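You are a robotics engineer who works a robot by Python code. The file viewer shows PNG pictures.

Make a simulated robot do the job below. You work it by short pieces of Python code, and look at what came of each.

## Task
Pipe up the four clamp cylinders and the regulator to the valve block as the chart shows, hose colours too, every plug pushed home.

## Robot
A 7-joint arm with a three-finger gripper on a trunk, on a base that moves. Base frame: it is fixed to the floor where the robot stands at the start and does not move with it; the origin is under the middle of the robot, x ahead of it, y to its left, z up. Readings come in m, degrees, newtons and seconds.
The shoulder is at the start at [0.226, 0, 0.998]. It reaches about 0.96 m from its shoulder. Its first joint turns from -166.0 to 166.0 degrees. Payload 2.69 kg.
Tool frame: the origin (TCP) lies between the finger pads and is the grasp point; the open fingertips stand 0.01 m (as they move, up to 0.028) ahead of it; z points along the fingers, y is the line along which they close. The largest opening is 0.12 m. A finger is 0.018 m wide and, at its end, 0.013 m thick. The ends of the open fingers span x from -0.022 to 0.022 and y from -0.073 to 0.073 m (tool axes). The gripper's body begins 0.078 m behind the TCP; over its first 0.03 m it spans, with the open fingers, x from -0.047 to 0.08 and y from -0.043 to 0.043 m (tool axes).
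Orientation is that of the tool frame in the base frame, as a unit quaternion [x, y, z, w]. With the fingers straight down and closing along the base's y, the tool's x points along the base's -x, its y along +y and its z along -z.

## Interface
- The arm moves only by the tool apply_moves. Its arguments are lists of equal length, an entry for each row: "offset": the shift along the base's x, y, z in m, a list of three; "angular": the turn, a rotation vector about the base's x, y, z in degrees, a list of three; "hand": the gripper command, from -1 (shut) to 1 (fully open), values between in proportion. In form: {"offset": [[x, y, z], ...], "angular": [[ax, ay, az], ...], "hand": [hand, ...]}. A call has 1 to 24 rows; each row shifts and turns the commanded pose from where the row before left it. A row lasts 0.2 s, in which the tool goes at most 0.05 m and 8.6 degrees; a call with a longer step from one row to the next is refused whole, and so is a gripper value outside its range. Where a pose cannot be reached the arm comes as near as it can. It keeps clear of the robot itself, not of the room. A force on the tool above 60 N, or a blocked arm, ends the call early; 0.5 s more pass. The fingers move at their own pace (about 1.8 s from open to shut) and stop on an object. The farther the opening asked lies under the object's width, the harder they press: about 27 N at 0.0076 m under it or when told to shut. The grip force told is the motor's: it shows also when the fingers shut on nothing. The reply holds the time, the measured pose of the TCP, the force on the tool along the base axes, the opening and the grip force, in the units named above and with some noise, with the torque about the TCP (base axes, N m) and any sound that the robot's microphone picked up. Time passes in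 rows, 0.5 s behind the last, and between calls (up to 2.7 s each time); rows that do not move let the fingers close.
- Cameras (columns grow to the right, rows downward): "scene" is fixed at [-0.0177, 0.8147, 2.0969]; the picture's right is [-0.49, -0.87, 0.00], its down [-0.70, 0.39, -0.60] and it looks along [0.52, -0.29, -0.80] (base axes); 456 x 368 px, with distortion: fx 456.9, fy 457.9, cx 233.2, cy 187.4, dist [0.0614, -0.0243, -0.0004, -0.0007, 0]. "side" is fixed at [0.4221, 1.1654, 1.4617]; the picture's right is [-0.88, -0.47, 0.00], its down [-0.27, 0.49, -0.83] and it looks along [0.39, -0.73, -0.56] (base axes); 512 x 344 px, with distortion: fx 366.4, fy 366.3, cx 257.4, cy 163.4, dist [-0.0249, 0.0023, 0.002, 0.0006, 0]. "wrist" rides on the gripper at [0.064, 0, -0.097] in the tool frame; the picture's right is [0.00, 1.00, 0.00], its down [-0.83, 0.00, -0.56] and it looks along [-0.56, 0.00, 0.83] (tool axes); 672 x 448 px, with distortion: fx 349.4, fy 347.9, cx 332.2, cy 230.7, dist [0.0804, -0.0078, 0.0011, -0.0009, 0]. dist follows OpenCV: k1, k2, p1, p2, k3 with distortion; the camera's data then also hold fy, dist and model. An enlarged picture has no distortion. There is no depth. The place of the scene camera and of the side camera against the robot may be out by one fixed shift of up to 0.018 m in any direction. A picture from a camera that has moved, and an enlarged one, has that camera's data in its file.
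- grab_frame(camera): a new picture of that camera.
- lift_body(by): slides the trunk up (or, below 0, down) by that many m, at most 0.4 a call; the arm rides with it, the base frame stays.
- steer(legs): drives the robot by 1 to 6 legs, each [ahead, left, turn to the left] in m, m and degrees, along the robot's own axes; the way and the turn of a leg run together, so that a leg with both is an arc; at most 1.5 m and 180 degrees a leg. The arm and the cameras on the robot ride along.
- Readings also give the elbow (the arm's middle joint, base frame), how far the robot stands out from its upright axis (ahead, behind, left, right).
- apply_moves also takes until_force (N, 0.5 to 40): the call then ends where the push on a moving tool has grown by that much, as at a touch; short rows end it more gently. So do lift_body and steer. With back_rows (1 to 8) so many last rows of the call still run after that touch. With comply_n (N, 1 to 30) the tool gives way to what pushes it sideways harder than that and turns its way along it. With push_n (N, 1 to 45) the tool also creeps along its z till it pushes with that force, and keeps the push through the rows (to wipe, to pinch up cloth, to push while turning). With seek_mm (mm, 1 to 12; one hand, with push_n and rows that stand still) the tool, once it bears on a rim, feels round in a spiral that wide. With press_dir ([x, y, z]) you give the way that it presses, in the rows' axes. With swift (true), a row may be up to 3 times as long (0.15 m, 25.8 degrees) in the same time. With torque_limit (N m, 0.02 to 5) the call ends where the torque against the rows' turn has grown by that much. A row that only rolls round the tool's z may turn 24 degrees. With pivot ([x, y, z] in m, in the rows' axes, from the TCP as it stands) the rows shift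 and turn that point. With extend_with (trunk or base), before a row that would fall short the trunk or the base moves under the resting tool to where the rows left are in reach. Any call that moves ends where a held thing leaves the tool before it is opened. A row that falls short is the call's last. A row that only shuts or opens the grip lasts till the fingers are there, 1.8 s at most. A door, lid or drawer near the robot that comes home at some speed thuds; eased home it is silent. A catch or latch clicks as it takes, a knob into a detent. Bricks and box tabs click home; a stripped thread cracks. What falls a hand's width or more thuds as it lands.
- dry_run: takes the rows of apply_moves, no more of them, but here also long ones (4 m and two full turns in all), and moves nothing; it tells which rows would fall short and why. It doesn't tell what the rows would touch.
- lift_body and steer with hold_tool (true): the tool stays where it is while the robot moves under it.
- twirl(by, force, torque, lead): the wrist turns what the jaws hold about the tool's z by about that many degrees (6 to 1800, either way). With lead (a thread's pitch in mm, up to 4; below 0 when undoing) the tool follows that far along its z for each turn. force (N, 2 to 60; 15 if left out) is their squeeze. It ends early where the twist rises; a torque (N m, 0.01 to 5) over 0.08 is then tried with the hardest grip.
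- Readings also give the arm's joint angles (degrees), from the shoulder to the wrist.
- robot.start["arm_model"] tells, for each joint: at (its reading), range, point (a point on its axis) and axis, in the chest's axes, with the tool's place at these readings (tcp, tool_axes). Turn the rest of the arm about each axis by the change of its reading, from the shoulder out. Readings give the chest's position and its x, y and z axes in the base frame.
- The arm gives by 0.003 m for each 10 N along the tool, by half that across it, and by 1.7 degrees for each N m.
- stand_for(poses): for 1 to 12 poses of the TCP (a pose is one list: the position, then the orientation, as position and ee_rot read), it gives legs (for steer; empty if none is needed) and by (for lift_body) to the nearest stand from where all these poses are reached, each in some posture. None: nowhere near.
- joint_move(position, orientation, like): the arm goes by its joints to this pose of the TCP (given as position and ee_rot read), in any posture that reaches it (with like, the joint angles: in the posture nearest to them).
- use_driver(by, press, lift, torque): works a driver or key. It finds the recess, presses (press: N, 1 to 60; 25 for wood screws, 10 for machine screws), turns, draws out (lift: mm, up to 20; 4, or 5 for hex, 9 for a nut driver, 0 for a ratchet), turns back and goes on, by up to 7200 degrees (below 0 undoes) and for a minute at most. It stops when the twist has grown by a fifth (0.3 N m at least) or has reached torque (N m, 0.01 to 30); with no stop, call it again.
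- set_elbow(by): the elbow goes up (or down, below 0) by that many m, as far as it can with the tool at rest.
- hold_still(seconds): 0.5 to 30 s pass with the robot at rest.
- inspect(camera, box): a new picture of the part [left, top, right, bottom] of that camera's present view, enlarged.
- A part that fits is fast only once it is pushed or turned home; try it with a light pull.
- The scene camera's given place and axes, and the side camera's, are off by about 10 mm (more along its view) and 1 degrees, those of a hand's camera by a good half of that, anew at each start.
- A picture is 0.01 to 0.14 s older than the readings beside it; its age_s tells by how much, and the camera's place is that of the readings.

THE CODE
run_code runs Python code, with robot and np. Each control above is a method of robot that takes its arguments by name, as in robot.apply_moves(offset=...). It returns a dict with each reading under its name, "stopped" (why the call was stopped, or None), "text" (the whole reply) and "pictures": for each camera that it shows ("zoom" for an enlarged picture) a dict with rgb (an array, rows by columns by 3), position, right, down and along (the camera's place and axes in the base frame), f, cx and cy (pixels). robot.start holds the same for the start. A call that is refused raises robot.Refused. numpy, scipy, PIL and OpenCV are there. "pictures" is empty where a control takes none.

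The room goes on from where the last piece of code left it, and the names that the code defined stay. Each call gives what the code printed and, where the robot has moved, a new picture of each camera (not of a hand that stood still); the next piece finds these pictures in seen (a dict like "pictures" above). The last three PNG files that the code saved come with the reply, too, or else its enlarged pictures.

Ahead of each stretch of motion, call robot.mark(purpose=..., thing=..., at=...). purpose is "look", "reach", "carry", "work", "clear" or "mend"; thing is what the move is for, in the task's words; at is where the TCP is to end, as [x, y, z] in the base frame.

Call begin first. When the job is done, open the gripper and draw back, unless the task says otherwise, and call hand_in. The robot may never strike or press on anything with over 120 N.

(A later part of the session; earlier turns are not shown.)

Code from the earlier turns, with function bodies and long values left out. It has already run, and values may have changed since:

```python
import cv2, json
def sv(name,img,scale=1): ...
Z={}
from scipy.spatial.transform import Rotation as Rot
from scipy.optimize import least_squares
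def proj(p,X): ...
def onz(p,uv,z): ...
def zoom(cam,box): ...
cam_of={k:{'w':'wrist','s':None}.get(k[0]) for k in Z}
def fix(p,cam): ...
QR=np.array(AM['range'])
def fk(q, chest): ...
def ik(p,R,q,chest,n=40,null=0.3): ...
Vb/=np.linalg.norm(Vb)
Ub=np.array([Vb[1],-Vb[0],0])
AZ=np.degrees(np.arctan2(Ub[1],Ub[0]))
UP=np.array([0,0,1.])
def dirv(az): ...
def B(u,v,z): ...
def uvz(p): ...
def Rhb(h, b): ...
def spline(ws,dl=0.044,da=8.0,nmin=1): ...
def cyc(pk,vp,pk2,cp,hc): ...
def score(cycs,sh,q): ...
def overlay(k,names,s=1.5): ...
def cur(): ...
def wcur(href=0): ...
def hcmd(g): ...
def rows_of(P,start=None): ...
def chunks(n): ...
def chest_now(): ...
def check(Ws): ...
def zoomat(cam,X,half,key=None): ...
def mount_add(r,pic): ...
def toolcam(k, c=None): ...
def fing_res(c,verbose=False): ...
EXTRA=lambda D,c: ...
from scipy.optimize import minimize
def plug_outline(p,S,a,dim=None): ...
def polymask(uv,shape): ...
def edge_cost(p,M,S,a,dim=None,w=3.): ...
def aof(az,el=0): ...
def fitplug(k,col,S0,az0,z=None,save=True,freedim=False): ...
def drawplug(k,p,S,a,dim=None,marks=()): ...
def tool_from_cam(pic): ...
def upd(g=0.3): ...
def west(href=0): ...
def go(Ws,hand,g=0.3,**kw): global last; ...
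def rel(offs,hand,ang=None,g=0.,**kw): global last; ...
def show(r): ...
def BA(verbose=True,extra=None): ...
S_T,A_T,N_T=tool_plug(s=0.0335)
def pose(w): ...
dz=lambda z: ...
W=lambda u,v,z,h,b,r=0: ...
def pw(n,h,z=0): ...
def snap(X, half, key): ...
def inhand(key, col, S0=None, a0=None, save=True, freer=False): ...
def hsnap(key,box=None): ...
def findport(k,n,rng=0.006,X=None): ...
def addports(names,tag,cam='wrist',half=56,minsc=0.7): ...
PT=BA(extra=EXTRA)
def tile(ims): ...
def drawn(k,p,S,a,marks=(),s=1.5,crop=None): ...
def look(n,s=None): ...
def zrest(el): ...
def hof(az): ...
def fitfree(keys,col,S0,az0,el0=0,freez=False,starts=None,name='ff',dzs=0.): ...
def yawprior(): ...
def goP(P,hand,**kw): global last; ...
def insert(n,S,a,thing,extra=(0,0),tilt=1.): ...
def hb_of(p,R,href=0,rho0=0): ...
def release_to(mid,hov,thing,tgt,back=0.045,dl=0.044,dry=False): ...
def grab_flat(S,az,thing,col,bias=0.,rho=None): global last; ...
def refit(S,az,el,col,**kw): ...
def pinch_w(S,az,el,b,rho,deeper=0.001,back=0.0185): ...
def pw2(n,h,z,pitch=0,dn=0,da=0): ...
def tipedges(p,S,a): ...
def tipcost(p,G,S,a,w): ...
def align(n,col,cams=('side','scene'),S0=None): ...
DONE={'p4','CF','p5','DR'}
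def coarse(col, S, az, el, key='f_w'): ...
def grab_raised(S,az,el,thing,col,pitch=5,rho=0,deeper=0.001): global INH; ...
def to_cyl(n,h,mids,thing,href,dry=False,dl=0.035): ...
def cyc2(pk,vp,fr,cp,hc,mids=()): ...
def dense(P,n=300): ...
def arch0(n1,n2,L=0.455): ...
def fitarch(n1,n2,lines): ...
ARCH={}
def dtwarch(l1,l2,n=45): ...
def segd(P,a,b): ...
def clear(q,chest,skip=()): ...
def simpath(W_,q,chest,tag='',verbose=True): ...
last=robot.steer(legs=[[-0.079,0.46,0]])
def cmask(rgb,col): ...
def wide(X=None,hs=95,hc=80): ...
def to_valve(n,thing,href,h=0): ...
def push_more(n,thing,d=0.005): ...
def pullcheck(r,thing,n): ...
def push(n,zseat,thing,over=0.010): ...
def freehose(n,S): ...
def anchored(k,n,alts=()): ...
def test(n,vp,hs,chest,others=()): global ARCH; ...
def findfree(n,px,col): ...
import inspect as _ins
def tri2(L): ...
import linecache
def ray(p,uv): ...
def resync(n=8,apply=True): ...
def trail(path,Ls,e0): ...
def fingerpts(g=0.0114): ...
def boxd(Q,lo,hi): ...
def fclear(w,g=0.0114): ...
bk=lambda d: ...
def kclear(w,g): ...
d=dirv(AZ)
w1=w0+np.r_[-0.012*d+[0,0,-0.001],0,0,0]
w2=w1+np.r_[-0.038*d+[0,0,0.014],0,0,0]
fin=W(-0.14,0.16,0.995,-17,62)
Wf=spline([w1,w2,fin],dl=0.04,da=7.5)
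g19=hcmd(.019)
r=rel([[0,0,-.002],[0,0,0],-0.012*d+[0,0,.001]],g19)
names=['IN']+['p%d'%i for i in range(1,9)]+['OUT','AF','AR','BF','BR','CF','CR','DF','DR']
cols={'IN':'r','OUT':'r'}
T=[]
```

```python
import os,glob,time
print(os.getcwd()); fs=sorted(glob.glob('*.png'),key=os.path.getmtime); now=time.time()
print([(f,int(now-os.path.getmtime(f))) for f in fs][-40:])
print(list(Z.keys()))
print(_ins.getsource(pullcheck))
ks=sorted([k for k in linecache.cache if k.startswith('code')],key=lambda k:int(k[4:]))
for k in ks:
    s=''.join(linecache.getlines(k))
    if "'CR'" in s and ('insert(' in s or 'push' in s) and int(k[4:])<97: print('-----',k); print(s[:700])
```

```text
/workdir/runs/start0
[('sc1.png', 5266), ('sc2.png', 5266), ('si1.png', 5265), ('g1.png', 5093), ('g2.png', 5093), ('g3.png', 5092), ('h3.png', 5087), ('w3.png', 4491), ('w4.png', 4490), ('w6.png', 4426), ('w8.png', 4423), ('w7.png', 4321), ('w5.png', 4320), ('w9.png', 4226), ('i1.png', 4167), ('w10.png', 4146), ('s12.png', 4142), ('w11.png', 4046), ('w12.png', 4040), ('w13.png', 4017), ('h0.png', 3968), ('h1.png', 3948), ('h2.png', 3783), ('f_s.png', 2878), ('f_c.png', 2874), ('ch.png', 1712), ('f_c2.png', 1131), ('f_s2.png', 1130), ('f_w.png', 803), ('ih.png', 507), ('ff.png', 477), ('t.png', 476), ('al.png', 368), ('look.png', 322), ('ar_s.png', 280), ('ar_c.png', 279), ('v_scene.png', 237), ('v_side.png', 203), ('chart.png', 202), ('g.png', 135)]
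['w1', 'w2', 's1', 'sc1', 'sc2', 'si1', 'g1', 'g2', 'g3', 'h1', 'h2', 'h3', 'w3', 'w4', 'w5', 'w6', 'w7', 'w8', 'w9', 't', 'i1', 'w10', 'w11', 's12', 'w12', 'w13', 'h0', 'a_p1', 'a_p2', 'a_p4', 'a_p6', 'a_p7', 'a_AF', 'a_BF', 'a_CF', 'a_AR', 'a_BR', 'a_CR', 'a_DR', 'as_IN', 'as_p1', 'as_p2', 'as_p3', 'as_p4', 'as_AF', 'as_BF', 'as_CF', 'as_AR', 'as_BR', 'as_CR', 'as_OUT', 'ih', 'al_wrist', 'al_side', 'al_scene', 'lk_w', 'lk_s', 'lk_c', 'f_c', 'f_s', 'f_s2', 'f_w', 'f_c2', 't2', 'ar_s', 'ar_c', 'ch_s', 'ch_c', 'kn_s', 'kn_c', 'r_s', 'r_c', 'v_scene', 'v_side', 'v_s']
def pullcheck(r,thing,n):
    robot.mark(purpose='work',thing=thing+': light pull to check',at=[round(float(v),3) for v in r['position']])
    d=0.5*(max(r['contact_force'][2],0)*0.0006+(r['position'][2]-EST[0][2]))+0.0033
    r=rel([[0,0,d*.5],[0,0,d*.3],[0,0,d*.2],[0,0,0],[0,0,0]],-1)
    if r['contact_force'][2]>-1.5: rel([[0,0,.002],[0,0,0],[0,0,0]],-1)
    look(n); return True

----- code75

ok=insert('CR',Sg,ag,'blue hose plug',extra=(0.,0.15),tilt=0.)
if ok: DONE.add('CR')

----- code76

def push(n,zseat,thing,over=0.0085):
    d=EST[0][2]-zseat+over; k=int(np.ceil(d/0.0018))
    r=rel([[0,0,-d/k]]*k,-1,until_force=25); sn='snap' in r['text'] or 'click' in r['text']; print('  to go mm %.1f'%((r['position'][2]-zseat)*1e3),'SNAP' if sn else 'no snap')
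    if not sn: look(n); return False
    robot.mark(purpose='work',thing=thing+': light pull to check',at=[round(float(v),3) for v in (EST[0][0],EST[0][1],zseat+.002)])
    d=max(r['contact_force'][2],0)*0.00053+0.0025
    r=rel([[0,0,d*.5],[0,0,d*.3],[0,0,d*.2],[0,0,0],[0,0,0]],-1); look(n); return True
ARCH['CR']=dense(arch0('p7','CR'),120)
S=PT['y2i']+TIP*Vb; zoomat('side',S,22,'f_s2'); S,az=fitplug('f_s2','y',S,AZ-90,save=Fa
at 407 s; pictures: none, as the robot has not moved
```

```python
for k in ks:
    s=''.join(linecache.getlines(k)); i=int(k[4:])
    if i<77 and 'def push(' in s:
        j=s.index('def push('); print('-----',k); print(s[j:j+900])
print('DONE',DONE)
for k in ('ch_s','ch_c','t2','f_s','f_c','r_s','r_c','ar_s','ar_c'):
    cam=cam_of.get(k); 
    try: print(k,cam,Z[k]['rgb'].shape,round(Z[k]['f']),proj(fix(Z[k],cam),PT['CR']).round(0))
    except Exception as e: print(k,e)
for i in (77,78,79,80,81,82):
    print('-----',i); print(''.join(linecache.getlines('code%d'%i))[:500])
```

```text
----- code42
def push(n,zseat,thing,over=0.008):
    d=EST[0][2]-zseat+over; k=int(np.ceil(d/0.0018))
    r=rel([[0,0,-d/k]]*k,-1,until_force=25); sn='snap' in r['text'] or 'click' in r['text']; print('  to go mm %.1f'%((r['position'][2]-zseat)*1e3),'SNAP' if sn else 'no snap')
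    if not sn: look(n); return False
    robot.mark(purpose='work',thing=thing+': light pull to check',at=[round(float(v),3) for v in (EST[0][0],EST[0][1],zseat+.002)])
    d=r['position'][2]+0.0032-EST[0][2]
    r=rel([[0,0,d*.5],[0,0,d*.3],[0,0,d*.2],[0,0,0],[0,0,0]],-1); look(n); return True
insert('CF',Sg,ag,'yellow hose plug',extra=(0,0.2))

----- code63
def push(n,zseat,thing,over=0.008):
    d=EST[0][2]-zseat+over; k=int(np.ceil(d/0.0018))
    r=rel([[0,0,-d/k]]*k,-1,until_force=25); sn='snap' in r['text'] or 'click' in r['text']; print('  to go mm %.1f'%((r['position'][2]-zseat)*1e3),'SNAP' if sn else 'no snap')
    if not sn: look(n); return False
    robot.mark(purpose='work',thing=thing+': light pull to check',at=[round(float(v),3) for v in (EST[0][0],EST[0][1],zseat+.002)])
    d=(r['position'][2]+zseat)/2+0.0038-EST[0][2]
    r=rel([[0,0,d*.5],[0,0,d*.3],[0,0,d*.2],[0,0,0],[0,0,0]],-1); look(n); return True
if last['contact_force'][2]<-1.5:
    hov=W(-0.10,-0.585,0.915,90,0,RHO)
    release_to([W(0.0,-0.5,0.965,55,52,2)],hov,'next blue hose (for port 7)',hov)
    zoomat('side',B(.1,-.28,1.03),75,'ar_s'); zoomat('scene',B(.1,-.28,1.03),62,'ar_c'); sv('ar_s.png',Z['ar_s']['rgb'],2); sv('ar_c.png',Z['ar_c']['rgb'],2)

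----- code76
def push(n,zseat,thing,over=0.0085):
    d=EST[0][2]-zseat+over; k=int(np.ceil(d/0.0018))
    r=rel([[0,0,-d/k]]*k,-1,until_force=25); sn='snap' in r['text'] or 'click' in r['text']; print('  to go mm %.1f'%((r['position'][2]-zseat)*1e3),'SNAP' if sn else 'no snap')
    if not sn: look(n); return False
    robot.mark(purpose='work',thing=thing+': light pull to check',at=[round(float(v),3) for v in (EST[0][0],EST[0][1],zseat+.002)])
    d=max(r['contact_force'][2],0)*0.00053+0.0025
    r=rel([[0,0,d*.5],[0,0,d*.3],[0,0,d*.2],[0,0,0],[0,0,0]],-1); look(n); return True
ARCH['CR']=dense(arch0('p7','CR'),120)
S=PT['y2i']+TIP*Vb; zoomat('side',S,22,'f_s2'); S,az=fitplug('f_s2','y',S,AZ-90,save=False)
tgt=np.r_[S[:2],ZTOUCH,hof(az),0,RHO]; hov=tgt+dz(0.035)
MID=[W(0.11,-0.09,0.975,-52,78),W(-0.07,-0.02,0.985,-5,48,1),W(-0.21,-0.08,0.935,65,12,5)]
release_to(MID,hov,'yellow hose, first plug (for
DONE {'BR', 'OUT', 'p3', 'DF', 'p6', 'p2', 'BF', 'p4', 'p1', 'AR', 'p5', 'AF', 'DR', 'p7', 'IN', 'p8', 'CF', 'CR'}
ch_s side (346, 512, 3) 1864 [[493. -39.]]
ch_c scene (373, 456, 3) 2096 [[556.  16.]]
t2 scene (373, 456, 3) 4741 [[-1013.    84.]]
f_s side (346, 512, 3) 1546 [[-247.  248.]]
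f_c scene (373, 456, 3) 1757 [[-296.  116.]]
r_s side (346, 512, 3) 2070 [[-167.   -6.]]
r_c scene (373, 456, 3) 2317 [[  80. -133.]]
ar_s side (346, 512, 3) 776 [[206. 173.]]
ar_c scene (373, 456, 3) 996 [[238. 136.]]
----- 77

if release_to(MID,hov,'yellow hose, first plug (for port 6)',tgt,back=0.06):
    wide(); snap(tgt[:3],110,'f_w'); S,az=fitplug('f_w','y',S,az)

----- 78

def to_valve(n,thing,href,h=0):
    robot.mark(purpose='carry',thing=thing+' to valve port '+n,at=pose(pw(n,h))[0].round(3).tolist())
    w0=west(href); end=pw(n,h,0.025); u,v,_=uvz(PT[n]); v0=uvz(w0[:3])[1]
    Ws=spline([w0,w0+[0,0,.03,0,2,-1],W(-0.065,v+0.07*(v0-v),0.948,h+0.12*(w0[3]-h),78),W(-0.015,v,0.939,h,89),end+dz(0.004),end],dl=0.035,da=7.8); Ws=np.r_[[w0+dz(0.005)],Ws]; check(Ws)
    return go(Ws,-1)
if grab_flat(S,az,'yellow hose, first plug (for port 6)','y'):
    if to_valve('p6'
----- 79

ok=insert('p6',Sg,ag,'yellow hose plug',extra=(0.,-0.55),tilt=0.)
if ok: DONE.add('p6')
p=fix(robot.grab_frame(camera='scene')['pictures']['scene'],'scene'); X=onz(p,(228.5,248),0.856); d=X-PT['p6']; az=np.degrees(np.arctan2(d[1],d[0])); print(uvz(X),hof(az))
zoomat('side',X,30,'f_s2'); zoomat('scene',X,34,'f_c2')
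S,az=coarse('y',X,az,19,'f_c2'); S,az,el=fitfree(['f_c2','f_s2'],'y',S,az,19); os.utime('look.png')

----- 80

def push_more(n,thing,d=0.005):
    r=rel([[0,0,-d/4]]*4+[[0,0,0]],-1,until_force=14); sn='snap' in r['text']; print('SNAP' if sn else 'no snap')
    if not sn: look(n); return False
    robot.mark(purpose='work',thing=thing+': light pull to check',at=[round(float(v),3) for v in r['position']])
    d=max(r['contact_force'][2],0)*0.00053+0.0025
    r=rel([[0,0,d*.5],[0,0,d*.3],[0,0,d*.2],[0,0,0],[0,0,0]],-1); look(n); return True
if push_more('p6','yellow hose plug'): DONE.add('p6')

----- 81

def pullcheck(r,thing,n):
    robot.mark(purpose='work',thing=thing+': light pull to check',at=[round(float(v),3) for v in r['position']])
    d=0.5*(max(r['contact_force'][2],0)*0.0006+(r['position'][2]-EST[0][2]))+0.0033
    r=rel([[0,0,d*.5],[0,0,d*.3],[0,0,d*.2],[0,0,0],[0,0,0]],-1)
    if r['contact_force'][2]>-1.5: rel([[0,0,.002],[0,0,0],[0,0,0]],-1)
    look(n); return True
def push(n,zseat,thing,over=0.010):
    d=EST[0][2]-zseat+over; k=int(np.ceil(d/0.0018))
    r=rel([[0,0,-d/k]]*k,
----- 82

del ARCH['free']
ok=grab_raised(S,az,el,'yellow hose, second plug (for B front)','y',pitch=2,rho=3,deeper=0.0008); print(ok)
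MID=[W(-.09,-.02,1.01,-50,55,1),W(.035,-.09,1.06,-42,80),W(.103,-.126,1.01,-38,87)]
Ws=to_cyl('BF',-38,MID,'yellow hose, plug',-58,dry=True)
at 407 s; pictures: none, as the robot has not moved
```

```python
from scipy.ndimage import map_coordinates, gaussian_filter1d
import matplotlib; matplotlib.use('Agg')
import matplotlib.pyplot as plt
test=['p1','p3','p7','CF','BF','OUT','BR','AR','CR']
fig,ax=plt.subplots(2,1,figsize=(13,9))
for ci,cam in enumerate(('side','scene')):
  for n in test:
    ims=[]
    for rep in range(3):
        zoomat(cam,PT[n]+[0,0,.006],20,'v_s'); ims.append(Z['v_s']['rgb'].astype(np.float32))
    p=fix(Z['v_s'],cam); im=np.mean(ims,0)
    f_=p['position']-PT[n]; elv=np.arctan2(f_[2],np.hypot(f_[0],f_[1])); f_[2]=0; f_/=np.linalg.norm(f_); s_=np.cross(UP,f_)
    zs=np.arange(-0.010,0.030,0.00005); prof=0
    for o in (-.001,0,.001):
        uv_=proj(p,PT[n]+0.0065*f_+o*s_+zs[:,None]*UP); prof=prof+np.stack([map_coordinates(im[...,c],[uv_[:,1],uv_[:,0]],order=3,mode='nearest') for c in range(3)],1)/3
    ch={'b':prof[:,2]-prof[:,0],'y':prof[:,0]-prof[:,2],'r':prof[:,0]-prof[:,2]}[cols[n]]
    body=np.median(ch[(zs>0.003)&(zs<0.006)]); base=np.median(ch[(zs>-0.004)&(zs<-0.002)]); m=(zs>-0.002)&(zs<0.005)
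    zb=zs[m][np.argmin(np.abs(ch[m]-(body+base)/2))]
    yel=prof[:,0]-prof[:,2]; m2=(zs>-0.0095)&(zs<-0.003); g=gaussian_filter1d(yel,6,order=1); zr=zs[m2][np.argmin(g[m2])]
    lum=prof.mean(1); g2=gaussian_filter1d(lum,6,order=1); m3=(zs>0.020)&(zs<0.029); zc=zs[m3][np.argmax(g2[m3])]
    print(cam,n,'elev %.0f'%np.degrees(elv),'plug bottom %.2f collar bottom %.2f cone %.2f | bottom-collar(corrected) %.2f'%(zb*1e3,zr*1e3,zc*1e3,(zb-zr)*1e3-1.0*np.tan(elv)))
    ax[ci].plot((zs-zr)*1e3,lum,label=n)
  ax[ci].set_xlim(-2,12); ax[ci].legend()
plt.tight_layout(); plt.savefig('prof.png',dpi=80)
```

```text
Traceback (most recent call last):
  File "code147", line 2, in <module>
    import matplotlib; matplotlib.use('Agg')
    ^^^^^^^^^^^^^^^^^
ModuleNotFoundError: No module named 'matplotlib'
at 407 s; pictures: none, as the robot has not moved
```

```python
test=['p1','p3','p5','p7','CF','BF','OUT','BR','AR','CR']
def seatgap(n,cam):
    ims=[]
    for rep in range(2):
        zoomat(cam,PT[n]+[0,0,.006],20,'v_s'); ims.append(Z['v_s']['rgb'].astype(np.float32))
    p=fix(Z['v_s'],cam); im=np.mean(ims,0)
    f_=p['position']-PT[n]; elv=np.arctan2(f_[2],np.hypot(f_[0],f_[1])); f_[2]=0; f_/=np.linalg.norm(f_); s_=np.cross(UP,f_)
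    zs=np.arange(-0.012,0.030,0.00005); prof=0
    for o in (-.001,0,.001):
        uv_=proj(p,PT[n]+0.0065*f_+o*s_+zs[:,None]*UP); prof=prof+np.stack([map_coordinates(im[...,c],[uv_[:,1],uv_[:,0]],order=3,mode='nearest') for c in range(3)],1)/3
    ch=(prof[:,2]-prof[:,0])*(1 if cols[n]=='b' else -1)
    body=np.median(ch[(zs>0.003)&(zs<0.006)]); base=np.median(ch[(zs>-0.004)&(zs<-0.002)]); m=(zs>-0.002)&(zs<0.005)
    zb=zs[m][np.argmin(np.abs(ch[m]-(body+base)/2))]
    yel=prof[:,0]-prof[:,2]; m2=(zs>-0.011)&(zs<-0.003); g=gaussian_filter1d(yel,6,order=1); zr=zs[m2][np.argmin(g[m2])]
    lum=prof.mean(1); g2=gaussian_filter1d(lum,6,order=1); m3=(zs>0.020)&(zs<0.029); zc=zs[m3][np.argmax(g2[m3])]
    print(cam,n,'elev %.0f'%np.degrees(elv),'plug bottom %.2f collar bottom %.2f cone %.2f | bottom-collar %.2f cone-collar %.2f'%(zb*1e3,zr*1e3,zc*1e3,(zb-zr)*1e3-1.5*np.tan(elv),(zc-zr)*1e3-1.5*np.tan(elv)))
for cam in ('side','scene'):
    for n in test: seatgap(n,cam)
q=np.array(last['joint angles']); p_,R_,J_,pts=fk(q,chest_now()); print(np.round(pts,3),np.linalg.norm(pts[3]-pts[1]),np.linalg.norm(pts[5]-pts[3]),np.linalg.norm(p_-pts[5]),QR)
print({k:v for k,v in last.items() if k not in('pictures','text')})
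pc=fix(Z['ar_c'],'scene')
for px in ((165,315),(450,152),(720,2)): print('rear edge',uvz(onz(pc,(px[0]/2,px[1]/2),0.8488)))
pc=fix(seen['scene'],'scene')
for px in ((145,340),(250,256),(420,118)): X=onz(pc,px,0.8488); print('front edge',uvz(X),X.round(3))
```

```text
side p1 elev 32 plug bottom 0.30 collar bottom -6.60 cone 24.30 | bottom-collar 5.96 cone-collar 29.96
side p3 elev 30 plug bottom -0.05 collar bottom -6.60 cone 23.75 | bottom-collar 5.68 cone-collar 29.48
side p5 elev 28 plug bottom 0.10 collar bottom -6.60 cone 24.05 | bottom-collar 5.90 cone-collar 29.85
side p7 elev 26 plug bottom 0.10 collar bottom -6.70 cone 23.85 | bottom-collar 6.06 cone-collar 29.81
side CF elev 26 plug bottom 0.15 collar bottom -6.85 cone 24.15 | bottom-collar 6.27 cone-collar 30.27
side BF elev 29 plug bottom -0.15 collar bottom -6.95 cone 23.70 | bottom-collar 5.98 cone-collar 29.83
side OUT elev 36 plug bottom 0.10 collar bottom -7.15 cone 24.05 | bottom-collar 6.15 cone-collar 30.10
side BR elev 28 plug bottom 0.70 collar bottom -6.75 cone 24.25 | bottom-collar 6.67 cone-collar 30.22
side AR elev 30 plug bottom 1.30 collar bottom -6.90 cone 25.40 | bottom-collar 7.32 cone-collar 31.42
side CR elev 25 plug bottom 1.95 collar bottom -6.60 cone 25.55 | bottom-collar 7.85 cone-collar 31.45
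scene p1 elev 52 plug bottom 0.50 collar bottom -7.10 cone 24.25 | bottom-collar 5.70 cone-collar 29.45
scene p3 elev 50 plug bottom 0.40 collar bottom -7.00 cone 24.05 | bottom-collar 5.60 cone-collar 29.25
scene p5 elev 49 plug bottom 0.75 collar bottom -6.90 cone 24.55 | bottom-collar 5.95 cone-collar 29.75
scene p7 elev 47 plug bottom 0.95 collar bottom -6.65 cone 24.60 | bottom-collar 5.99 cone-collar 29.64
scene CF elev 45 plug bottom 1.00 collar bottom -6.80 cone 24.95 | bottom-collar 6.28 cone-collar 30.23
scene BF elev 48 plug bottom 2.85 collar bottom -7.20 cone 23.95 | bottom-collar 8.41 cone-collar 29.51
scene OUT elev 52 plug bottom -0.65 collar bottom -8.60 cone 23.10 | bottom-collar 6.01 cone-collar 29.76
scene BR elev 45 plug bottom 1.05 collar bottom -6.75 cone 24.10 | bottom-collar 6.28 cone-collar 29.33
scene AR elev 47 plug bottom 1.25 collar bottom -7.55 cone 25.00 | bottom-collar 7.18 cone-collar 30.93
scene CR elev 44 plug bottom 2.30 collar bottom -6.90 cone 25.90 | bottom-collar 7.77 cone-collar 31.37
[[0.223 0.346 1.098]
 [0.223 0.346 0.998]
 [0.312 0.3   1.039]
 [0.529 0.224 1.147]
 [0.53  0.341 1.176]
 [0.47  0.577 1.199]
 [0.518 0.572 1.148]] 0.3617491768864882 0.3617596880600112 0.2354001942425872 [[-164.  164.]
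 [ -66.  124.]
 [-147.  147.]
 [   2.  147.]
 [-164.  164.]
 [-115.  115.]
 [-172.  172.]]
{'stopped': None, 'time': 407.2, 'position': [0.6291, 0.5617, 1.0264], 'ee_rot': [0.929, -0.051, 0.367, 0.018], 'contact_force': [-0.2, 0.6, 0.0], 'mean force': [-0.38, -0.25, -0.03], 'ft_torque': [0.01, 0.02, -0.01], 'finger_gap': 0.1195, 'gripper_force': 0.1, 'joint angles': [26.9, 112.1, -65.8, 125.3, -100.2, 107.7, 101.8], 'elbow': [0.5293, 0.2227, 1.1474], "joints allow a turn about the tool's z of": [70.0, -270.0], 'trunk travel left (down, up)': [-0.575, 0.038], 'robot x, y, heading': [-0.0056, 0.3483, -0.5], 'stands out': [0.652, 0.306, 0.306, 0.306], 'chest position': [0.1227, 0.3472, 0.9982], 'chest axes': [[1.0, -0.0062, 0.0], [0.0062, 1.0, -0.0001], [0.0, 0.0001, 1.0]]}
rear edge [ 0.4043 -0.0642  0.8488]
rear edge [ 0.4072 -0.3919  0.8488]
rear edge [ 0.4052 -0.7464  0.8488]
front edge [-0.264   0.4369  0.8488] [0.469 0.808 0.849]
front edge [-0.2617  0.0526  0.8488] [0.543 0.431 0.849]
front edge [-0.2452 -0.8336  0.8488] [ 0.726 -0.437  0.849]
at 407 s; pictures: 1134_zoom.png, 1136_zoom.png, 1138_zoom.png
```

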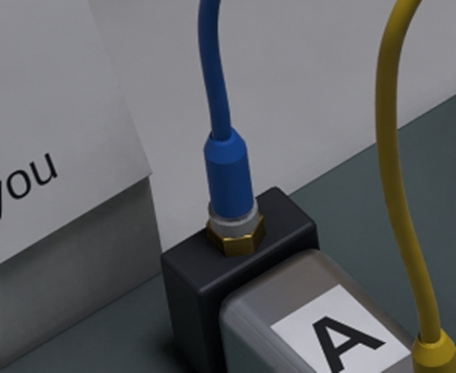

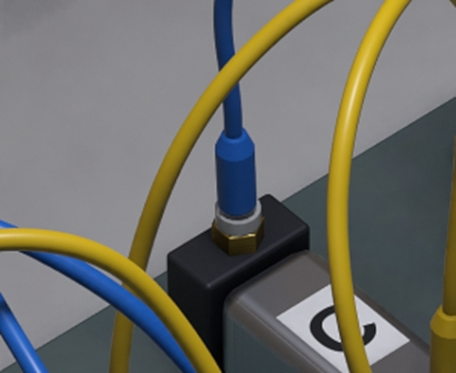

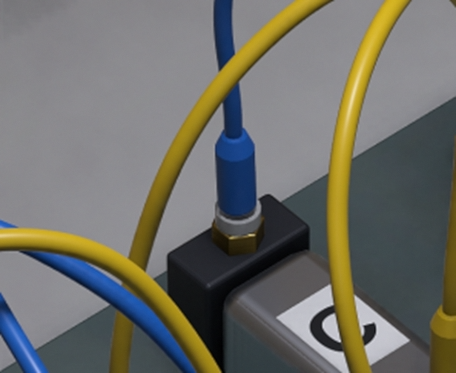

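```python
PL={'red':('OUT','IN',.297,[(188,585),(180,550),(165,525),(157,503),(165,497),(200,506),(250,517),(300,524),(350,532),(380,545),(395,572)],[(366,612),(360,570),(345,535),(320,515),(305,512),(330,520),(380,518),(440,503),(500,490),(545,492),(565,515),(569,538)]),
'AR':('AR','p3',.455,[(223,395),(219,360),(222,320),(245,288),(290,273),(340,272),(380,280),(430,305),(470,345),(505,385),(525,430),(530,483)],[(261,465),(255,410),(260,350),(285,295),(330,250),(385,225),(440,215),(490,225),(545,265),(590,315),(618,375),(627,440)]),
'AF':('AF','p2',.455,[(303,472),(290,420),(286,375),(297,335),(325,303),(370,287),(410,287),(450,308),(475,345),(487,400),(488,460),(489,508)],[(404,490),(394,420),(392,350),(402,275),(430,220),(470,192),(500,188),(540,212),(575,270),(598,350),(608,420),(611,468)]),
'BR':('BR','p1',.455,[(353,320),(348,285),(343,250),(346,242),(365,275),(385,310),(410,350),(435,400),(448,450),(449,535)],[(343,382),(335,330),(335,285),(350,250),(390,228),(440,222),(490,232),(540,265),(575,315),(594,390),(595,497)]),
'BF':('BF','p6',.455,[(436,395),(432,350),(435,300),(450,250),(480,205),(520,183),(555,180),(590,198),(620,235),(640,290),(648,350),(647,402)],[(476,402),(472,330),(474,250),(488,190),(515,135),(550,115),(585,130),(620,180),(650,250),(668,320),(672,365)]),
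'CF':('CF','p4',.455,[(559,312),(565,260),(568,215),(558,192),(545,187),(528,205),(517,250),(517,300),(535,355),(560,405),(570,455)],[(533,327),(535,250),(538,170),(542,125),(550,118),(570,165),(600,255),(630,345),(643,415)]),
'CR':('CR','p7',.455,[(475,243),(472,205),(478,165),(505,130),(545,113),(590,116),(630,140),(660,185),(680,245),(688,310),(684,380)],[(410,310),(403,250),(408,195),(440,138),(490,103),(540,95),(590,115),(640,175),(672,245),(684,310),(685,343)]),
'DR':('DR','p5',.455,[(589,180),(590,140),(589,105),(592,130),(597,180),(605,260),(610,340),(609,430)],[(468,255),(465,200),(472,150),(500,125),(535,128),(590,170),(630,235),(652,310),(658,390)]),
'DF':('DF','p8',.455,[(673,240),(677,190),(672,140),(655,110),(625,100),(605,112),(598,150),(610,195),(645,245),(690,275),(715,310),(722,355)],[(584,268),(580,200),(560,140),(535,95),(560,125),(610,175),(660,220),(690,270),(698,322)])}
from scipy.interpolate import CubicSpline
pcs=(fix(Z['ar_c'],'scene'),fix(Z['ar_s'],'side')); HOSE={}
def polyd(P,Q):
    a=Q[:-1][None]; ab=(Q[1:]-Q[:-1])[None]; t=np.clip(((P[:,None]-a)*ab).sum(2)/((ab**2).sum(2)+1e-9),0,1); return np.linalg.norm(P[:,None]-a-t[...,None]*ab,axis=2).min(1)
ims=[cv2.resize(np.ascontiguousarray(Z[k]['rgb']),None,fx=2,fy=2) for k in ('ar_c','ar_s')]
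for k,(n1,n2,L,c1,c2) in PL.items():
    A0=dense(arch0(n1,n2,L),200); s=np.r_[0,np.cumsum(np.linalg.norm(np.diff(A0,axis=0),axis=1))]; K0=np.stack([np.interp(np.linspace(0,s[-1],9),s,A0[:,i]) for i in range(3)],1)
    obs=[(np.array(c,float)-.5)/2 for c in (c1,c2)]
    def curve(x): return CubicSpline(np.linspace(0,1,9),np.r_[K0[:1],K0[1:-1]+x.reshape(-1,3)/1e3,K0[-1:]],bc_type=((1,UP*L),(1,-UP*L)))(np.linspace(0,1,49))
    def res(x):
        C=curve(x); dl=np.linalg.norm(np.diff(C,axis=0),axis=1)
        return np.concatenate([polyd(o,proj(p,C)) for o,p in zip(obs,pcs)]+[(dl-dl.mean())*300,np.diff(C,2,axis=0).ravel()*250])
    r_=least_squares(res,np.zeros(21),diff_step=None,x_scale=5); C=curve(r_.x); HOSE[k]=C
    Q=np.array([uvz(c) for c in C]); print(k,'rms px %.2f'%np.sqrt(np.mean(r_.fun[:len(c1)+len(c2)]**2)),'len %.3f'%np.linalg.norm(np.diff(C,axis=0),axis=1).sum(),'apex',Q[Q[:,2].argmax()].round(3),'umax',Q[Q[:,0].argmax()].round(3))
    for im,p in zip(ims,pcs): cv2.polylines(im,[(proj(p,C)*2+.5).astype(np.int32)],False,(255,0,255),1,cv2.LINE_AA)
sv('h_c.png',ims[0],1); sv('h_s.png',ims[1],1)
Qc=np.array([uvz(c) for c in ARCH['chart']]); print(len(Qc),Qc.min(0),Qc.max(0),Qc[:: max(1,len(Qc)//12)].round(3))
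```

```text
red rms px 0.41 len 0.301 apex [0.106 0.127 1.004] umax [0.124 0.106 0.987]
AR rms px 0.39 len 0.463 apex [ 0.118 -0.066  1.104] umax [ 0.214 -0.     0.946]
AF rms px 0.18 len 0.461 apex [ 0.077 -0.057  1.128] umax [0.113 0.004 1.004]
BR rms px 0.30 len 0.460 apex [ 0.08  -0.062  1.103] umax [ 0.214 -0.128  0.975]
BF rms px 0.76 len 0.479 apex [ 0.091 -0.192  1.131] umax [ 0.111 -0.13   1.028]
CF rms px 2.87 len 0.651 apex [ 0.037 -0.174  1.197] umax [ 0.11  -0.26   0.946]
CR rms px 0.25 len 0.459 apex [ 0.126 -0.305  1.111] umax [ 0.216 -0.257  0.994]
DR rms px 0.67 len 0.464 apex [ 0.112 -0.291  1.089] umax [ 0.214 -0.389  0.985]
DF rms px 1.15 len 0.609 apex [ 0.071 -0.318  1.14 ] umax [ 0.118 -0.303  1.12 ]
308 [0.2533 0.0027 0.8997] [0.3554 0.4244 1.1812] [[0.253 0.004 0.9  ]
 [0.261 0.064 0.921]
 [0.269 0.124 0.943]
 [0.277 0.184 0.965]
 [0.285 0.244 0.986]
 [0.293 0.304 1.008]
 [0.3   0.364 1.03 ]
 [0.308 0.424 1.051]
 [0.324 0.043 1.095]
 [0.332 0.103 1.116]
 [0.34  0.163 1.138]
 [0.348 0.223 1.16 ]
 [0.355 0.283 1.181]]
at 407 s; pictures: h_c.png, h_s.png
```

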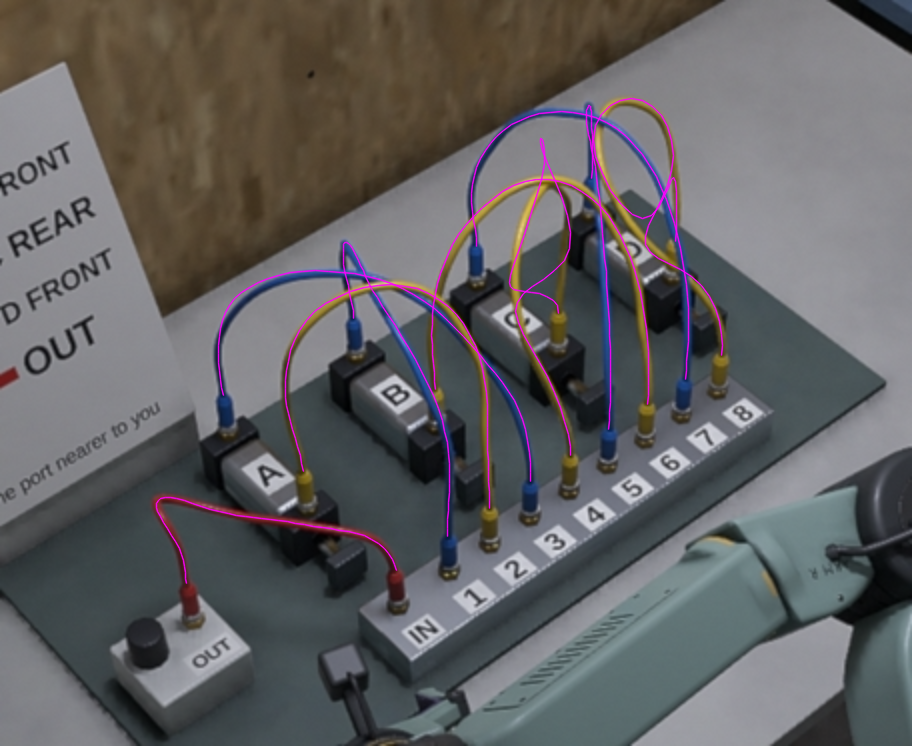

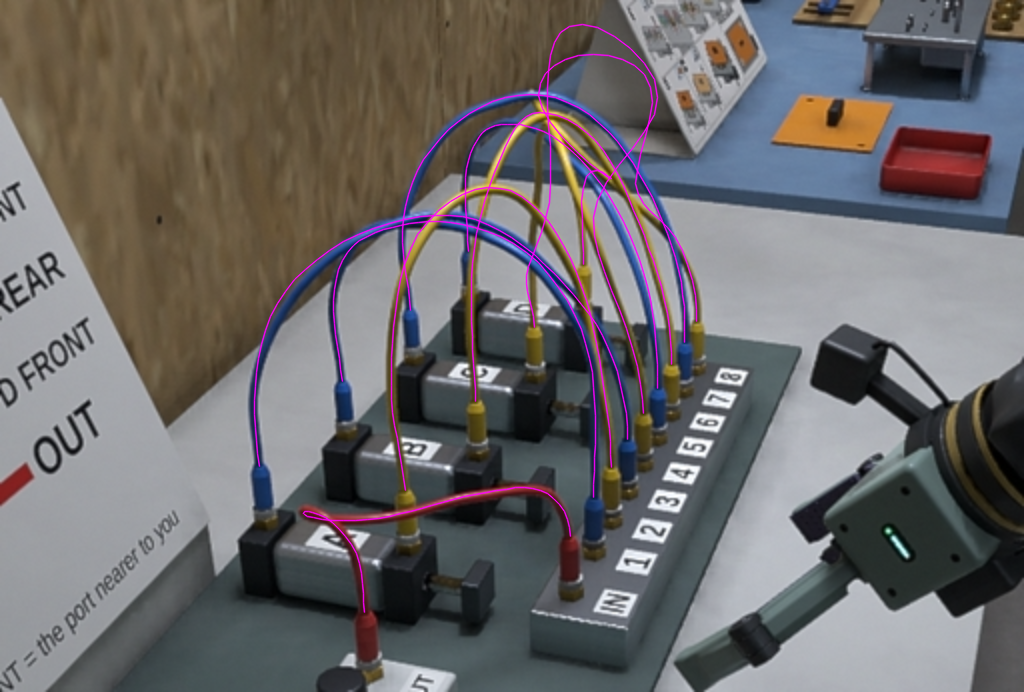

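```python
for k in ('CF','DF'):
    n1,n2,L,c1,c2=PL[k]
    A0=dense(arch0(n1,n2,L),200); s=np.r_[0,np.cumsum(np.linalg.norm(np.diff(A0,axis=0),axis=1))]; K0=np.stack([np.interp(np.linspace(0,s[-1],9),s,A0[:,i]) for i in range(3)],1)
    obs=[(np.array(c,float)-.5)/2 for c in (c1,c2)]
    def curve(x): return CubicSpline(np.linspace(0,1,9),np.r_[K0[:1],K0[1:-1]+x.reshape(-1,3)/1e3,K0[-1:]],bc_type=((1,UP*L),(1,-UP*L)))(np.linspace(0,1,49))
    def res(x):
        C=curve(x); dl=np.linalg.norm(np.diff(C,axis=0),axis=1)
        return np.concatenate([polyd(o,proj(p,C)) for o,p in zip(obs,pcs)]+[0.6*polyd(proj(p,C),o) for o,p in zip(obs,pcs)]+[(dl-0.462/48)*1500,np.diff(C,2,axis=0).ravel()*250])
    r_=least_squares(res,np.zeros(21),x_scale=5); C=curve(r_.x); HOSE[k]=C; Q=np.array([uvz(c) for c in C])
    print(k,'rms px %.2f'%np.sqrt(np.mean(r_.fun[:len(c1)+len(c2)]**2)),'apex',Q[Q[:,2].argmax()].round(3))
ARCH_old=dict(ARCH)
for k,C in HOSE.items(): ARCH[k]=dense(C,150)
def segd_(A,a,b):
    ab=b-a; t=np.clip((A-a)@ab/(ab@ab+1e-12),0,1); return np.linalg.norm(A-a-t[:,None]*ab,axis=1).min()
def Rtool(phi,th,flip=False,roll=0):
    d=dirv(AZ+phi); z=d*np.sin(np.radians(th))-UP*np.cos(np.radians(th)); y=np.cross(d,UP)
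    if flip: y=-y
    return np.array([np.cross(y,z),y,z]).T@Rot.from_rotvec([0,0,np.radians(roll)]).as_matrix()
def handclear(p,R,own):
    T=lambda x,y,z: p+R@[x,y,z]; out=[]
    caps=[('hand',T(0,0,-.235),T(0,0,-.12),.052),('cam',T(.07,0,-.1),T(.05,0,-.13),.026),('fing',T(0,0,-.07),T(0,0,-.0),.032)]
    for k,A in ARCH.items():
        for nm,a,b,r in caps:
            if k==own and nm=='fing': continue
            out.append((round(segd_(A,a,b)-r-.003,3),nm+'-'+k))
    return sorted(out)
for n in ('CR','AR'):
    G=PT[n]+[0,0,.017]; rs=[]
    for phi in range(-180,180,15):
        for th in (20,30,40,50,60):
            for flip in (False,True):
                R=Rtool(phi,th,flip); p=G-R@[0,0,.018]; c=handclear(p,R,n); wr=uvz(p-0.235*R[:,2])
                if wr[0]<0.30: rs.append((c[0][0],phi,th,flip,c[0][1],c[1],wr.round(2).tolist()))
    rs.sort(key=lambda r:-r[0]); print(n); [print('  ',r) for r in rs[:14]]
```

```text
CF rms px 3.60 apex [ 0.074 -0.191  1.125]
DF rms px 1.83 apex [ 0.132 -0.329  1.101]
CR
   (np.float64(0.026), -120, 40, True, 'hand-BR', (np.float64(0.034), 'hand-CR'), [0.29, -0.12, 1.13])
   (np.float64(0.018), -120, 30, True, 'hand-CR', (np.float64(0.038), 'cam-BR'), [0.28, -0.15, 1.15])
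   (np.float64(0.014), 120, 30, True, 'hand-CR', (np.float64(0.015), 'hand-DR'), [0.28, -0.37, 1.15])
   (np.float64(0.011), 120, 40, True, 'hand-DR', (np.float64(0.034), 'hand-CR'), [0.29, -0.4, 1.13])
   (np.float64(0.008), -105, 30, True, 'cam-BR', (np.float64(0.017), 'hand-CR'), [0.25, -0.14, 1.15])
   (np.float64(0.008), -60, 30, True, 'hand-BF', (np.float64(0.015), 'hand-CR'), [0.15, -0.15, 1.15])
   (np.float64(0.006), -120, 40, False, 'cam-CR', (np.float64(0.026), 'hand-BR'), [0.29, -0.12, 1.13])
   (np.float64(0.006), -75, 30, True, 'cam-BR', (np.float64(0.015), 'hand-BR'), [0.18, -0.14, 1.15])
   (np.float64(0.005), -105, 40, False, 'cam-CR', (np.float64(0.005), 'hand-BR'), [0.26, -0.1, 1.13])
   (np.float64(0.005), -105, 40, True, 'cam-BR', (np.float64(0.005), 'hand-BR'), [0.26, -0.1, 1.13])
   (np.float64(0.001), -150, 20, True, 'hand-CR', (np.float64(0.072), 'cam-CR'), [0.29, -0.22, 1.17])
   (np.float64(0.001), -135, 20, True, 'hand-CR', (np.float64(0.064), 'hand-BR'), [0.27, -0.2, 1.17])
   (np.float64(0.0), -180, 20, True, 'hand-CR', (np.float64(0.064), 'hand-DR'), [0.3, -0.26, 1.17])
   (np.float64(0.0), -165, 20, True, 'hand-CR', (np.float64(0.072), 'cam-CR'), [0.3, -0.24, 1.17])
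AR
   (np.float64(0.022), -75, 40, True, 'fing-chart', (np.float64(0.029), 'cam-red'), [0.17, 0.16, 1.13])
   (np.float64(0.02), -90, 30, True, 'fing-chart', (np.float64(0.02), 'hand-AR'), [0.21, 0.13, 1.15])
   (np.float64(0.019), -90, 40, True, 'fing-chart', (np.float64(0.03), 'hand-chart'), [0.21, 0.16, 1.13])
   (np.float64(0.019), -90, 50, False, 'fing-chart', (np.float64(0.025), 'hand-chart'), [0.21, 0.19, 1.1])
   (np.float64(0.019), -90, 50, True, 'fing-chart', (np.float64(0.025), 'hand-chart'), [0.21, 0.19, 1.1])
   (np.float64(0.018), -90, 60, False, 'fing-chart', (np.float64(0.018), 'hand-chart'), [0.21, 0.22, 1.06])
   (np.float64(0.018), -90, 60, True, 'fing-chart', (np.float64(0.018), 'hand-chart'), [0.21, 0.22, 1.06])
   (np.float64(0.018), 120, 30, True, 'fing-chart', (np.float64(0.018), 'hand-AR'), [0.28, -0.11, 1.15])
   (np.float64(0.017), -75, 30, True, 'hand-AR', (np.float64(0.022), 'fing-chart'), [0.18, 0.12, 1.15])
   (np.float64(0.015), -75, 50, False, 'hand-red', (np.float64(0.022), 'fing-chart'), [0.16, 0.19, 1.1])
   (np.float64(0.015), -75, 50, True, 'hand-red', (np.float64(0.022), 'fing-chart'), [0.16, 0.19, 1.1])
   (np.float64(0.014), -105, 30, True, 'cam-chart', (np.float64(0.018), 'fing-chart'), [0.25, 0.12, 1.15])
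   (np.float64(0.013), 120, 40, True, 'hand-BR', (np.float64(0.016), 'fing-chart'), [0.29, -0.14, 1.13])
   (np.float64(0.009), -105, 40, False, 'hand-chart', (np.float64(0.011), 'cam-AR'), [0.26, 0.16, 1.13])
at 407 s; pictures: none, as the robot has not moved
```

```python
def armclear(q,chest,own=None,top=3):
    p,R,J,pts=fk(q,chest); T=lambda x,y,z: p+R@[x,y,z]; out=[]
    caps=[('upper',pts[1],pts[3],.06),('fore',pts[3],pts[5],.045),('wrist',pts[5],pts[5],.06),('hand',T(0,0,-.235),T(0,0,-.12),.052),('cam',T(.07,0,-.1),T(.05,0,-.13),.026),('fing',T(0,0,-.07),T(0,0,0),.032)]
    for k,A in ARCH.items():
        for nm,a,b,r in caps:
            if k==own and nm=='fing': continue
            out.append((round(float(segd_(A,a,b)-r-.003),3),nm+'-'+k))
    return sorted(out)[:top]
def swivel(p,R,q,chest,step,n):
    out=[]
    for i in range(n):
        pp,RR,J,pts=fk(q,chest); nv=np.linalg.svd(J)[2][-1]; e1=fk(q+nv*0.5,chest)[3][3][2]-pts[3][2]; nv=nv*np.sign(e1)
        q2,e,pts=ik(p,R,q+nv*step,chest,6,0.)
        if e>5e-4 or np.minimum(q2-QR[:,0],QR[:,1]-q2).min()<1.5: break
        q=q2; out.append(q)
    return out
ch0=np.array(last['chest position']); qn=np.array(last['joint angles'])
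for du,dv in ((0.19,0.0),(0.19,-0.06),(0.19,0.06)):
    chest=(ch0+du*Ub+dv*Vb+[0,0,.035],AZ)
    for n,phi,th,flip in (('AR',-80,48,False),('CR',-120,40,False),('CR',-120,40,True),('CR',-115,32,True),('CR',-100,32,True),('CR',-65,30,True),('CR',-105,40,False)):
        G=PT[n]+[0,0,.017]; R=Rtool(phi,th,flip); p=G-R@[0,0,.018]; best=None
        for seed in ([15,110,-80,50,-100,80,130],[15,110,-80,50,-100,80,-50],[20,110,-60,50,-70,90,150],[20,110,-60,50,80,-90,0]):
            q,e,pts=ik(p,R,seed,chest,60,0.3)
            if e<1e-3:
                qs=[q]+swivel(p,R,q,chest,4,15); c=[armclear(x,chest,n) for x in qs]; fo=[min([y[0] for y in armclear(x,chest,n,70) if y[1].startswith('fore')]) for x in qs]; i=int(np.argmax(fo))
                if best is None or fo[i]>best[0]+.002: best=(fo[i],qs[i].round(0).tolist(),c[i],round(fk(qs[i],chest)[3][3][2],2))
        print(du,dv,n,phi,th,flip,best)
```

```text
0.19 0.0 AR -80 48 False (0.068, [20.0, 121.0, -122.0, 79.0, -90.0, 99.0, 127.0], [(0.021, 'cam-AR'), (0.021, 'fing-chart'), (0.026, 'hand-red')], np.float64(1.2))
0.19 0.0 CR -120 40 False (-0.036, [20.0, 105.0, -141.0, 20.0, -76.0, 104.0, 108.0], [(-0.036, 'fore-AF'), (-0.036, 'fore-AR'), (-0.031, 'fore-BR')], np.float64(1.1))
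0.19 0.0 CR -120 40 True (-0.036, [20.0, 105.0, -142.0, 20.0, -74.0, 104.0, -72.0], [(-0.036, 'fore-AF'), (-0.036, 'fore-AR'), (-0.031, 'fore-BR')], np.float64(1.1))
0.19 0.0 CR -115 32 True (-0.007, [30.0, 111.0, -127.0, 37.0, -78.0, 100.0, -69.0], [(-0.007, 'fore-AF'), (-0.006, 'fore-BF'), (0.009, 'fore-AR')], np.float64(1.14))
0.19 0.0 CR -100 32 True (0.011, [33.0, 122.0, -139.0, 55.0, -66.0, 84.0, -75.0], [(-0.003, 'cam-BR'), (0.011, 'fore-BF'), (0.016, 'hand-BR')], np.float64(1.2))
0.19 0.0 CR -65 30 True (-0.01, [55.0, 121.0, -113.0, 78.0, -84.0, 73.0, -95.0], [(-0.01, 'fore-BF'), (0.002, 'fore-CF'), (0.011, 'wrist-BF')], np.float64(1.21))
0.19 0.0 CR -105 40 False (-0.009, [29.0, 118.0, -140.0, 51.0, -73.0, 90.0, 111.0], [(-0.009, 'fore-AF'), (0.004, 'fore-AR'), (0.005, 'cam-CR')], np.float64(1.18))
0.19 -0.06 AR -80 48 False (0.063, [10.0, 122.0, -128.0, 74.0, -84.0, 99.0, 128.0], [(0.021, 'cam-AR'), (0.021, 'fing-chart'), (0.026, 'hand-red')], np.float64(1.21))
0.19 -0.06 CR -120 40 False (-0.018, [23.0, 107.0, -122.0, 33.0, -88.0, 110.0, 119.0], [(-0.018, 'fore-AF'), (-0.018, 'fore-BF'), (-0.007, 'fore-AR')], np.float64(1.12))
0.19 -0.06 CR -120 40 True (-0.018, [23.0, 107.0, -122.0, 33.0, -88.0, 110.0, -61.0], [(-0.018, 'fore-AF'), (-0.018, 'fore-BF'), (-0.007, 'fore-AR')], np.float64(1.12))
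0.19 -0.06 CR -115 32 True (0.0, [24.0, 119.0, -145.0, 45.0, -59.0, 95.0, -63.0], [(0.0, 'fore-BF'), (0.017, 'fore-CF'), (0.019, 'fore-AF')], np.float64(1.18))
0.19 -0.06 CR -100 32 True (0.002, [33.0, 122.0, -132.0, 60.0, -70.0, 88.0, -67.0], [(-0.003, 'cam-BR'), (0.002, 'fore-BF'), (0.015, 'fore-CF')], np.float64(1.2))
0.19 -0.06 CR -65 30 True (-0.012, [53.0, 122.0, -110.0, 82.0, -86.0, 76.0, -88.0], [(-0.012, 'fore-BF'), (-0.002, 'fore-CF'), (0.011, 'wrist-BF')], np.float64(1.21))
0.19 -0.06 CR -105 40 False (0.007, [25.0, 121.0, -142.0, 56.0, -70.0, 92.0, 117.0], [(0.005, 'cam-CR'), (0.005, 'hand-BR'), (0.007, 'fore-BF')], np.float64(1.2))
0.19 0.06 AR -80 48 False (0.075, [27.0, 122.0, -121.0, 82.0, -92.0, 95.0, 124.0], [(0.021, 'cam-AR'), (0.021, 'fing-chart'), (0.026, 'hand-red')], np.float64(1.21))
0.19 0.06 CR -120 40 False None
0.19 0.06 CR -120 40 True None
0.19 0.06 CR -115 32 True (-0.037, [25.0, 100.0, -103.0, 10.0, -108.0, 102.0, -86.0], [(-0.037, 'fore-BR'), (-0.034, 'fore-AF'), (-0.032, 'fore-AR')], np.float64(1.09))
0.19 0.06 CR -100 32 True (-0.003, [36.0, 118.0, -139.0, 47.0, -68.0, 84.0, -82.0], [(-0.003, 'cam-BR'), (-0.003, 'fore-AF'), (0.015, 'fore-AR')], np.float64(1.18))
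0.19 0.06 CR -65 30 True (-0.007, [56.0, 122.0, -119.0, 71.0, -80.0, 68.0, -103.0], [(-0.007, 'fore-BF'), (0.01, 'fore-CF'), (0.011, 'wrist-BF')], np.float64(1.21))
0.19 0.06 CR -105 40 False (-0.028, [30.0, 116.0, -145.0, 43.0, -71.0, 87.0, 103.0], [(-0.028, 'fore-AF'), (-0.009, 'fore-AR'), (-0.005, 'fore-BR')], np.float64(1.16))
at 407 s; pictures: none, as the robot has not moved
```

```python
S_T2=np.array([-0.0078,0,0.0318])
def seatw(Sh,h,b,ST=S_T2):
    w=np.r_[Sh,h,b,0]; w[:3]=Sh-pose(w)[1]@(ST-S_T); return w
hA,bA=-80,69
tgt=seatw(PT['AR']+[0,0,.0014],hA,bA); zt=pose(tgt)[1][:,2]; hov=tgt-np.r_[0.04*zt,0,0,0]; print(zt,uvz(hov[:3]))
chest=(ch0+[0.14,0,0],last['robot x, y, heading'][2])
w0=fin.copy(); w0[0]+=0.14
MA=[W(0.07,0.15,1.05,-42,62),W(0.165,0.095,1.035,-70,66),W(0.2,0.048,0.975,-79,69)]
Wa=spline([w0]+MA+[hov],dl=0.035,da=7.5); q=qn.copy()
for w in [w0]+list(Wa)+[tgt]:
    q,e,pts=ik(*pose(w),q,chest,12,0.5); print(uvz(w[:3]).round(3),'%.4f'%e,q.round(0),armclear(q,chest,'AR',2))
```

```text
[ 0.27225961 -0.71602988 -0.64278761] [0.2077 0.0326 0.94  ]
[-0.002  0.134  0.995] 0.0000 [ 28. 115. -67. 125. -99. 105. 102.] [(0.075, 'fing-red'), (0.146, 'fing-AF')]
[0.017 0.145 1.019] 0.0000 [ 23. 119. -70. 116. -97. 108. 105.] [(0.07, 'fing-red'), (0.142, 'fing-AF')]
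[0.038 0.151 1.038] 0.0000 [ 17. 121. -74. 107. -96. 111. 106.] [(0.067, 'fing-red'), (0.137, 'fing-AF')]
[0.06  0.151 1.049] 0.0000 [ 12. 123. -78.  98. -96. 113. 108.] [(0.062, 'fing-red'), (0.13, 'fing-AF')]
[0.083 0.146 1.05 ] 0.0000 [  8. 123. -83.  90. -97. 115. 109.] [(0.052, 'fing-red'), (0.12, 'fing-AF')]
[0.107 0.136 1.048] 0.0005 [  4. 124. -89.  82. -97. 115. 111.] [(0.043, 'fing-red'), (0.107, 'fing-AF')]
[0.131 0.121 1.044] 0.0018 [  0. 124. -96.  74. -97. 115. 111.] [(0.038, 'fing-red'), (0.094, 'fing-AF')]
[0.156 0.102 1.038] 0.0028 [  -4.  123. -103.   64.  -98.  115.  110.] [(0.042, 'fing-red'), (0.084, 'fing-AF')]
[0.178 0.081 1.023] 0.0013 [  -8.  120. -109.   56.  -99.  115.  110.] [(0.046, 'fing-red'), (0.075, 'fing-AF')]
[0.191 0.062 0.998] 0.0000 [  -9.  118. -112.   52. -100.  114.  111.] [(0.045, 'fing-red'), (0.069, 'fing-AF')]
[0.201 0.046 0.971] 0.0000 [  -8.  115. -114.   51. -101.  113.  112.] [(0.045, 'fing-red'), (0.051, 'fing-chart')]
[0.208 0.033 0.94 ] 0.0000 [  -7.  113. -115.   52. -101.  111.  114.] [(0.033, 'hand-red'), (0.035, 'fing-chart')]
[0.213 0.002 0.914] 0.0000 [  -3.  112. -115.   56. -102.  108.  116.] [(0.021, 'fing-chart'), (0.022, 'hand-red')]
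at 407 s; pictures: none, as the robot has not moved
```

```python
for dx,dy,hA in ((0.135,0.06,-78),(0.135,0.09,-78)):
    tgt=seatw(PT['AR']+[0,0,.0014],hA,bA); zt=pose(tgt)[1][:,2]; hov=tgt-np.r_[0.04*zt,0,0,0]
    chest=(ch0+[dx,dy,0],last['robot x, y, heading'][2]); w0=fin.copy(); w0[:2]+=[dx,dy]
    MA=[W(0.085,0.175,1.04,-34,62),W(0.17,0.10,1.025,-60,65),W(0.2,0.048,0.973,-75,68)]
    Wa=spline([w0]+MA+[hov],dl=0.035,da=7.5); q=qn.copy(); print(dx,dy)
    for w in [w0]+list(Wa)+[tgt]:
        q,e,pts=ik(*pose(w),q,chest,12,0.5); print(uvz(w[:3]).round(3),'%.4f'%e,q.round(0),armclear(q,chest,'AR',2))
```

```text
0.135 0.06
[0.004 0.194 0.995] 0.0000 [ 28. 115. -67. 125. -99. 105. 102.] [(0.09, 'fing-red'), (0.165, 'upper-BR')]
[0.03  0.188 1.016] 0.0000 [ 26. 117. -69. 118. -98. 106. 101.] [(0.076, 'fing-red'), (0.168, 'upper-BR')]
[0.058 0.182 1.033] 0.0000 [ 23. 119. -71. 110. -99. 108. 101.] [(0.066, 'fing-red'), (0.157, 'fing-AF')]
[0.089 0.174 1.04 ] 0.0000 [  20.  120.  -76.  101. -100.  109.  101.] [(0.054, 'fing-red'), (0.143, 'fing-AF')]
[0.116 0.158 1.038] 0.0000 [  17.  120.  -80.   94. -102.  110.  103.] [(0.042, 'fing-red'), (0.126, 'fing-AF')]
[0.14  0.136 1.034] 0.0000 [  14.  120.  -85.   88. -103.  111.  104.] [(0.034, 'fing-red'), (0.107, 'fing-AF')]
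[0.161 0.111 1.028] 0.0000 [  12.  120.  -90.   81. -104.  112.  105.] [(0.035, 'fing-red'), (0.089, 'fing-AF')]
[0.179 0.088 1.018] 0.0000 [   9.  119.  -95.   75. -105.  112.  107.] [(0.04, 'fing-red'), (0.078, 'fing-AF')]
[0.191 0.066 0.996] 0.0000 [   7.  118. -100.   69. -105.  112.  110.] [(0.042, 'fing-red'), (0.065, 'hand-red')]
[0.201 0.046 0.97 ] 0.0000 [   6.  116. -104.   66. -105.  111.  112.] [(0.042, 'fing-red'), (0.046, 'hand-red')]
[0.207 0.032 0.94 ] 0.0000 [   5.  114. -108.   64. -105.  110.  115.] [(0.029, 'hand-red'), (0.036, 'fing-chart')]
[0.213 0.002 0.914] 0.0000 [   8.  112. -109.   66. -106.  107.  115.] [(0.018, 'hand-red'), (0.022, 'fing-chart')]
0.135 0.09
[0.01  0.223 0.995] 0.0000 [ 28. 115. -67. 125. -99. 105. 102.] [(0.105, 'fing-red'), (0.154, 'upper-BR')]
[0.034 0.209 1.016] 0.0000 [ 28. 117. -68. 119. -98. 106. 101.] [(0.087, 'fing-red'), (0.163, 'upper-BR')]
[0.059 0.193 1.033] 0.0000 [ 27. 118. -70. 112. -98. 107. 100.] [(0.072, 'fing-red'), (0.167, 'upper-BR')]
[0.086 0.174 1.04 ] 0.0000 [  25.  119.  -73.  106. -100.  108.  100.] [(0.055, 'fing-red'), (0.144, 'fing-AF')]
[0.113 0.154 1.038] 0.0000 [  23.  120.  -77.   99. -101.  109.  101.] [(0.039, 'fing-red'), (0.122, 'fing-AF')]
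[0.138 0.133 1.034] 0.0000 [  20.  120.  -82.   92. -103.  110.  103.] [(0.033, 'fing-red'), (0.103, 'fing-AF')]
[0.16  0.112 1.029] 0.0000 [  18.  120.  -87.   86. -104.  111.  105.] [(0.035, 'fing-red'), (0.089, 'fing-AF')]
[0.178 0.089 1.019] 0.0000 [  15.  119.  -92.   79. -105.  112.  107.] [(0.04, 'fing-red'), (0.078, 'fing-AF')]
[0.191 0.066 0.997] 0.0000 [  12.  118.  -98.   74. -106.  112.  109.] [(0.042, 'fing-red'), (0.066, 'hand-red')]
[0.201 0.046 0.971] 0.0000 [  11.  116. -102.   70. -106.  111.  112.] [(0.042, 'fing-red'), (0.047, 'hand-red')]
[0.207 0.032 0.94 ] 0.0000 [  10.  114. -106.   69. -106.  109.  115.] [(0.029, 'hand-red'), (0.036, 'fing-chart')]
[0.213 0.002 0.914] 0.0000 [  13.  113. -108.   70. -107.  106.  115.] [(0.018, 'hand-red'), (0.022, 'fing-chart')]
at 407 s; pictures: none, as the robot has not moved
```

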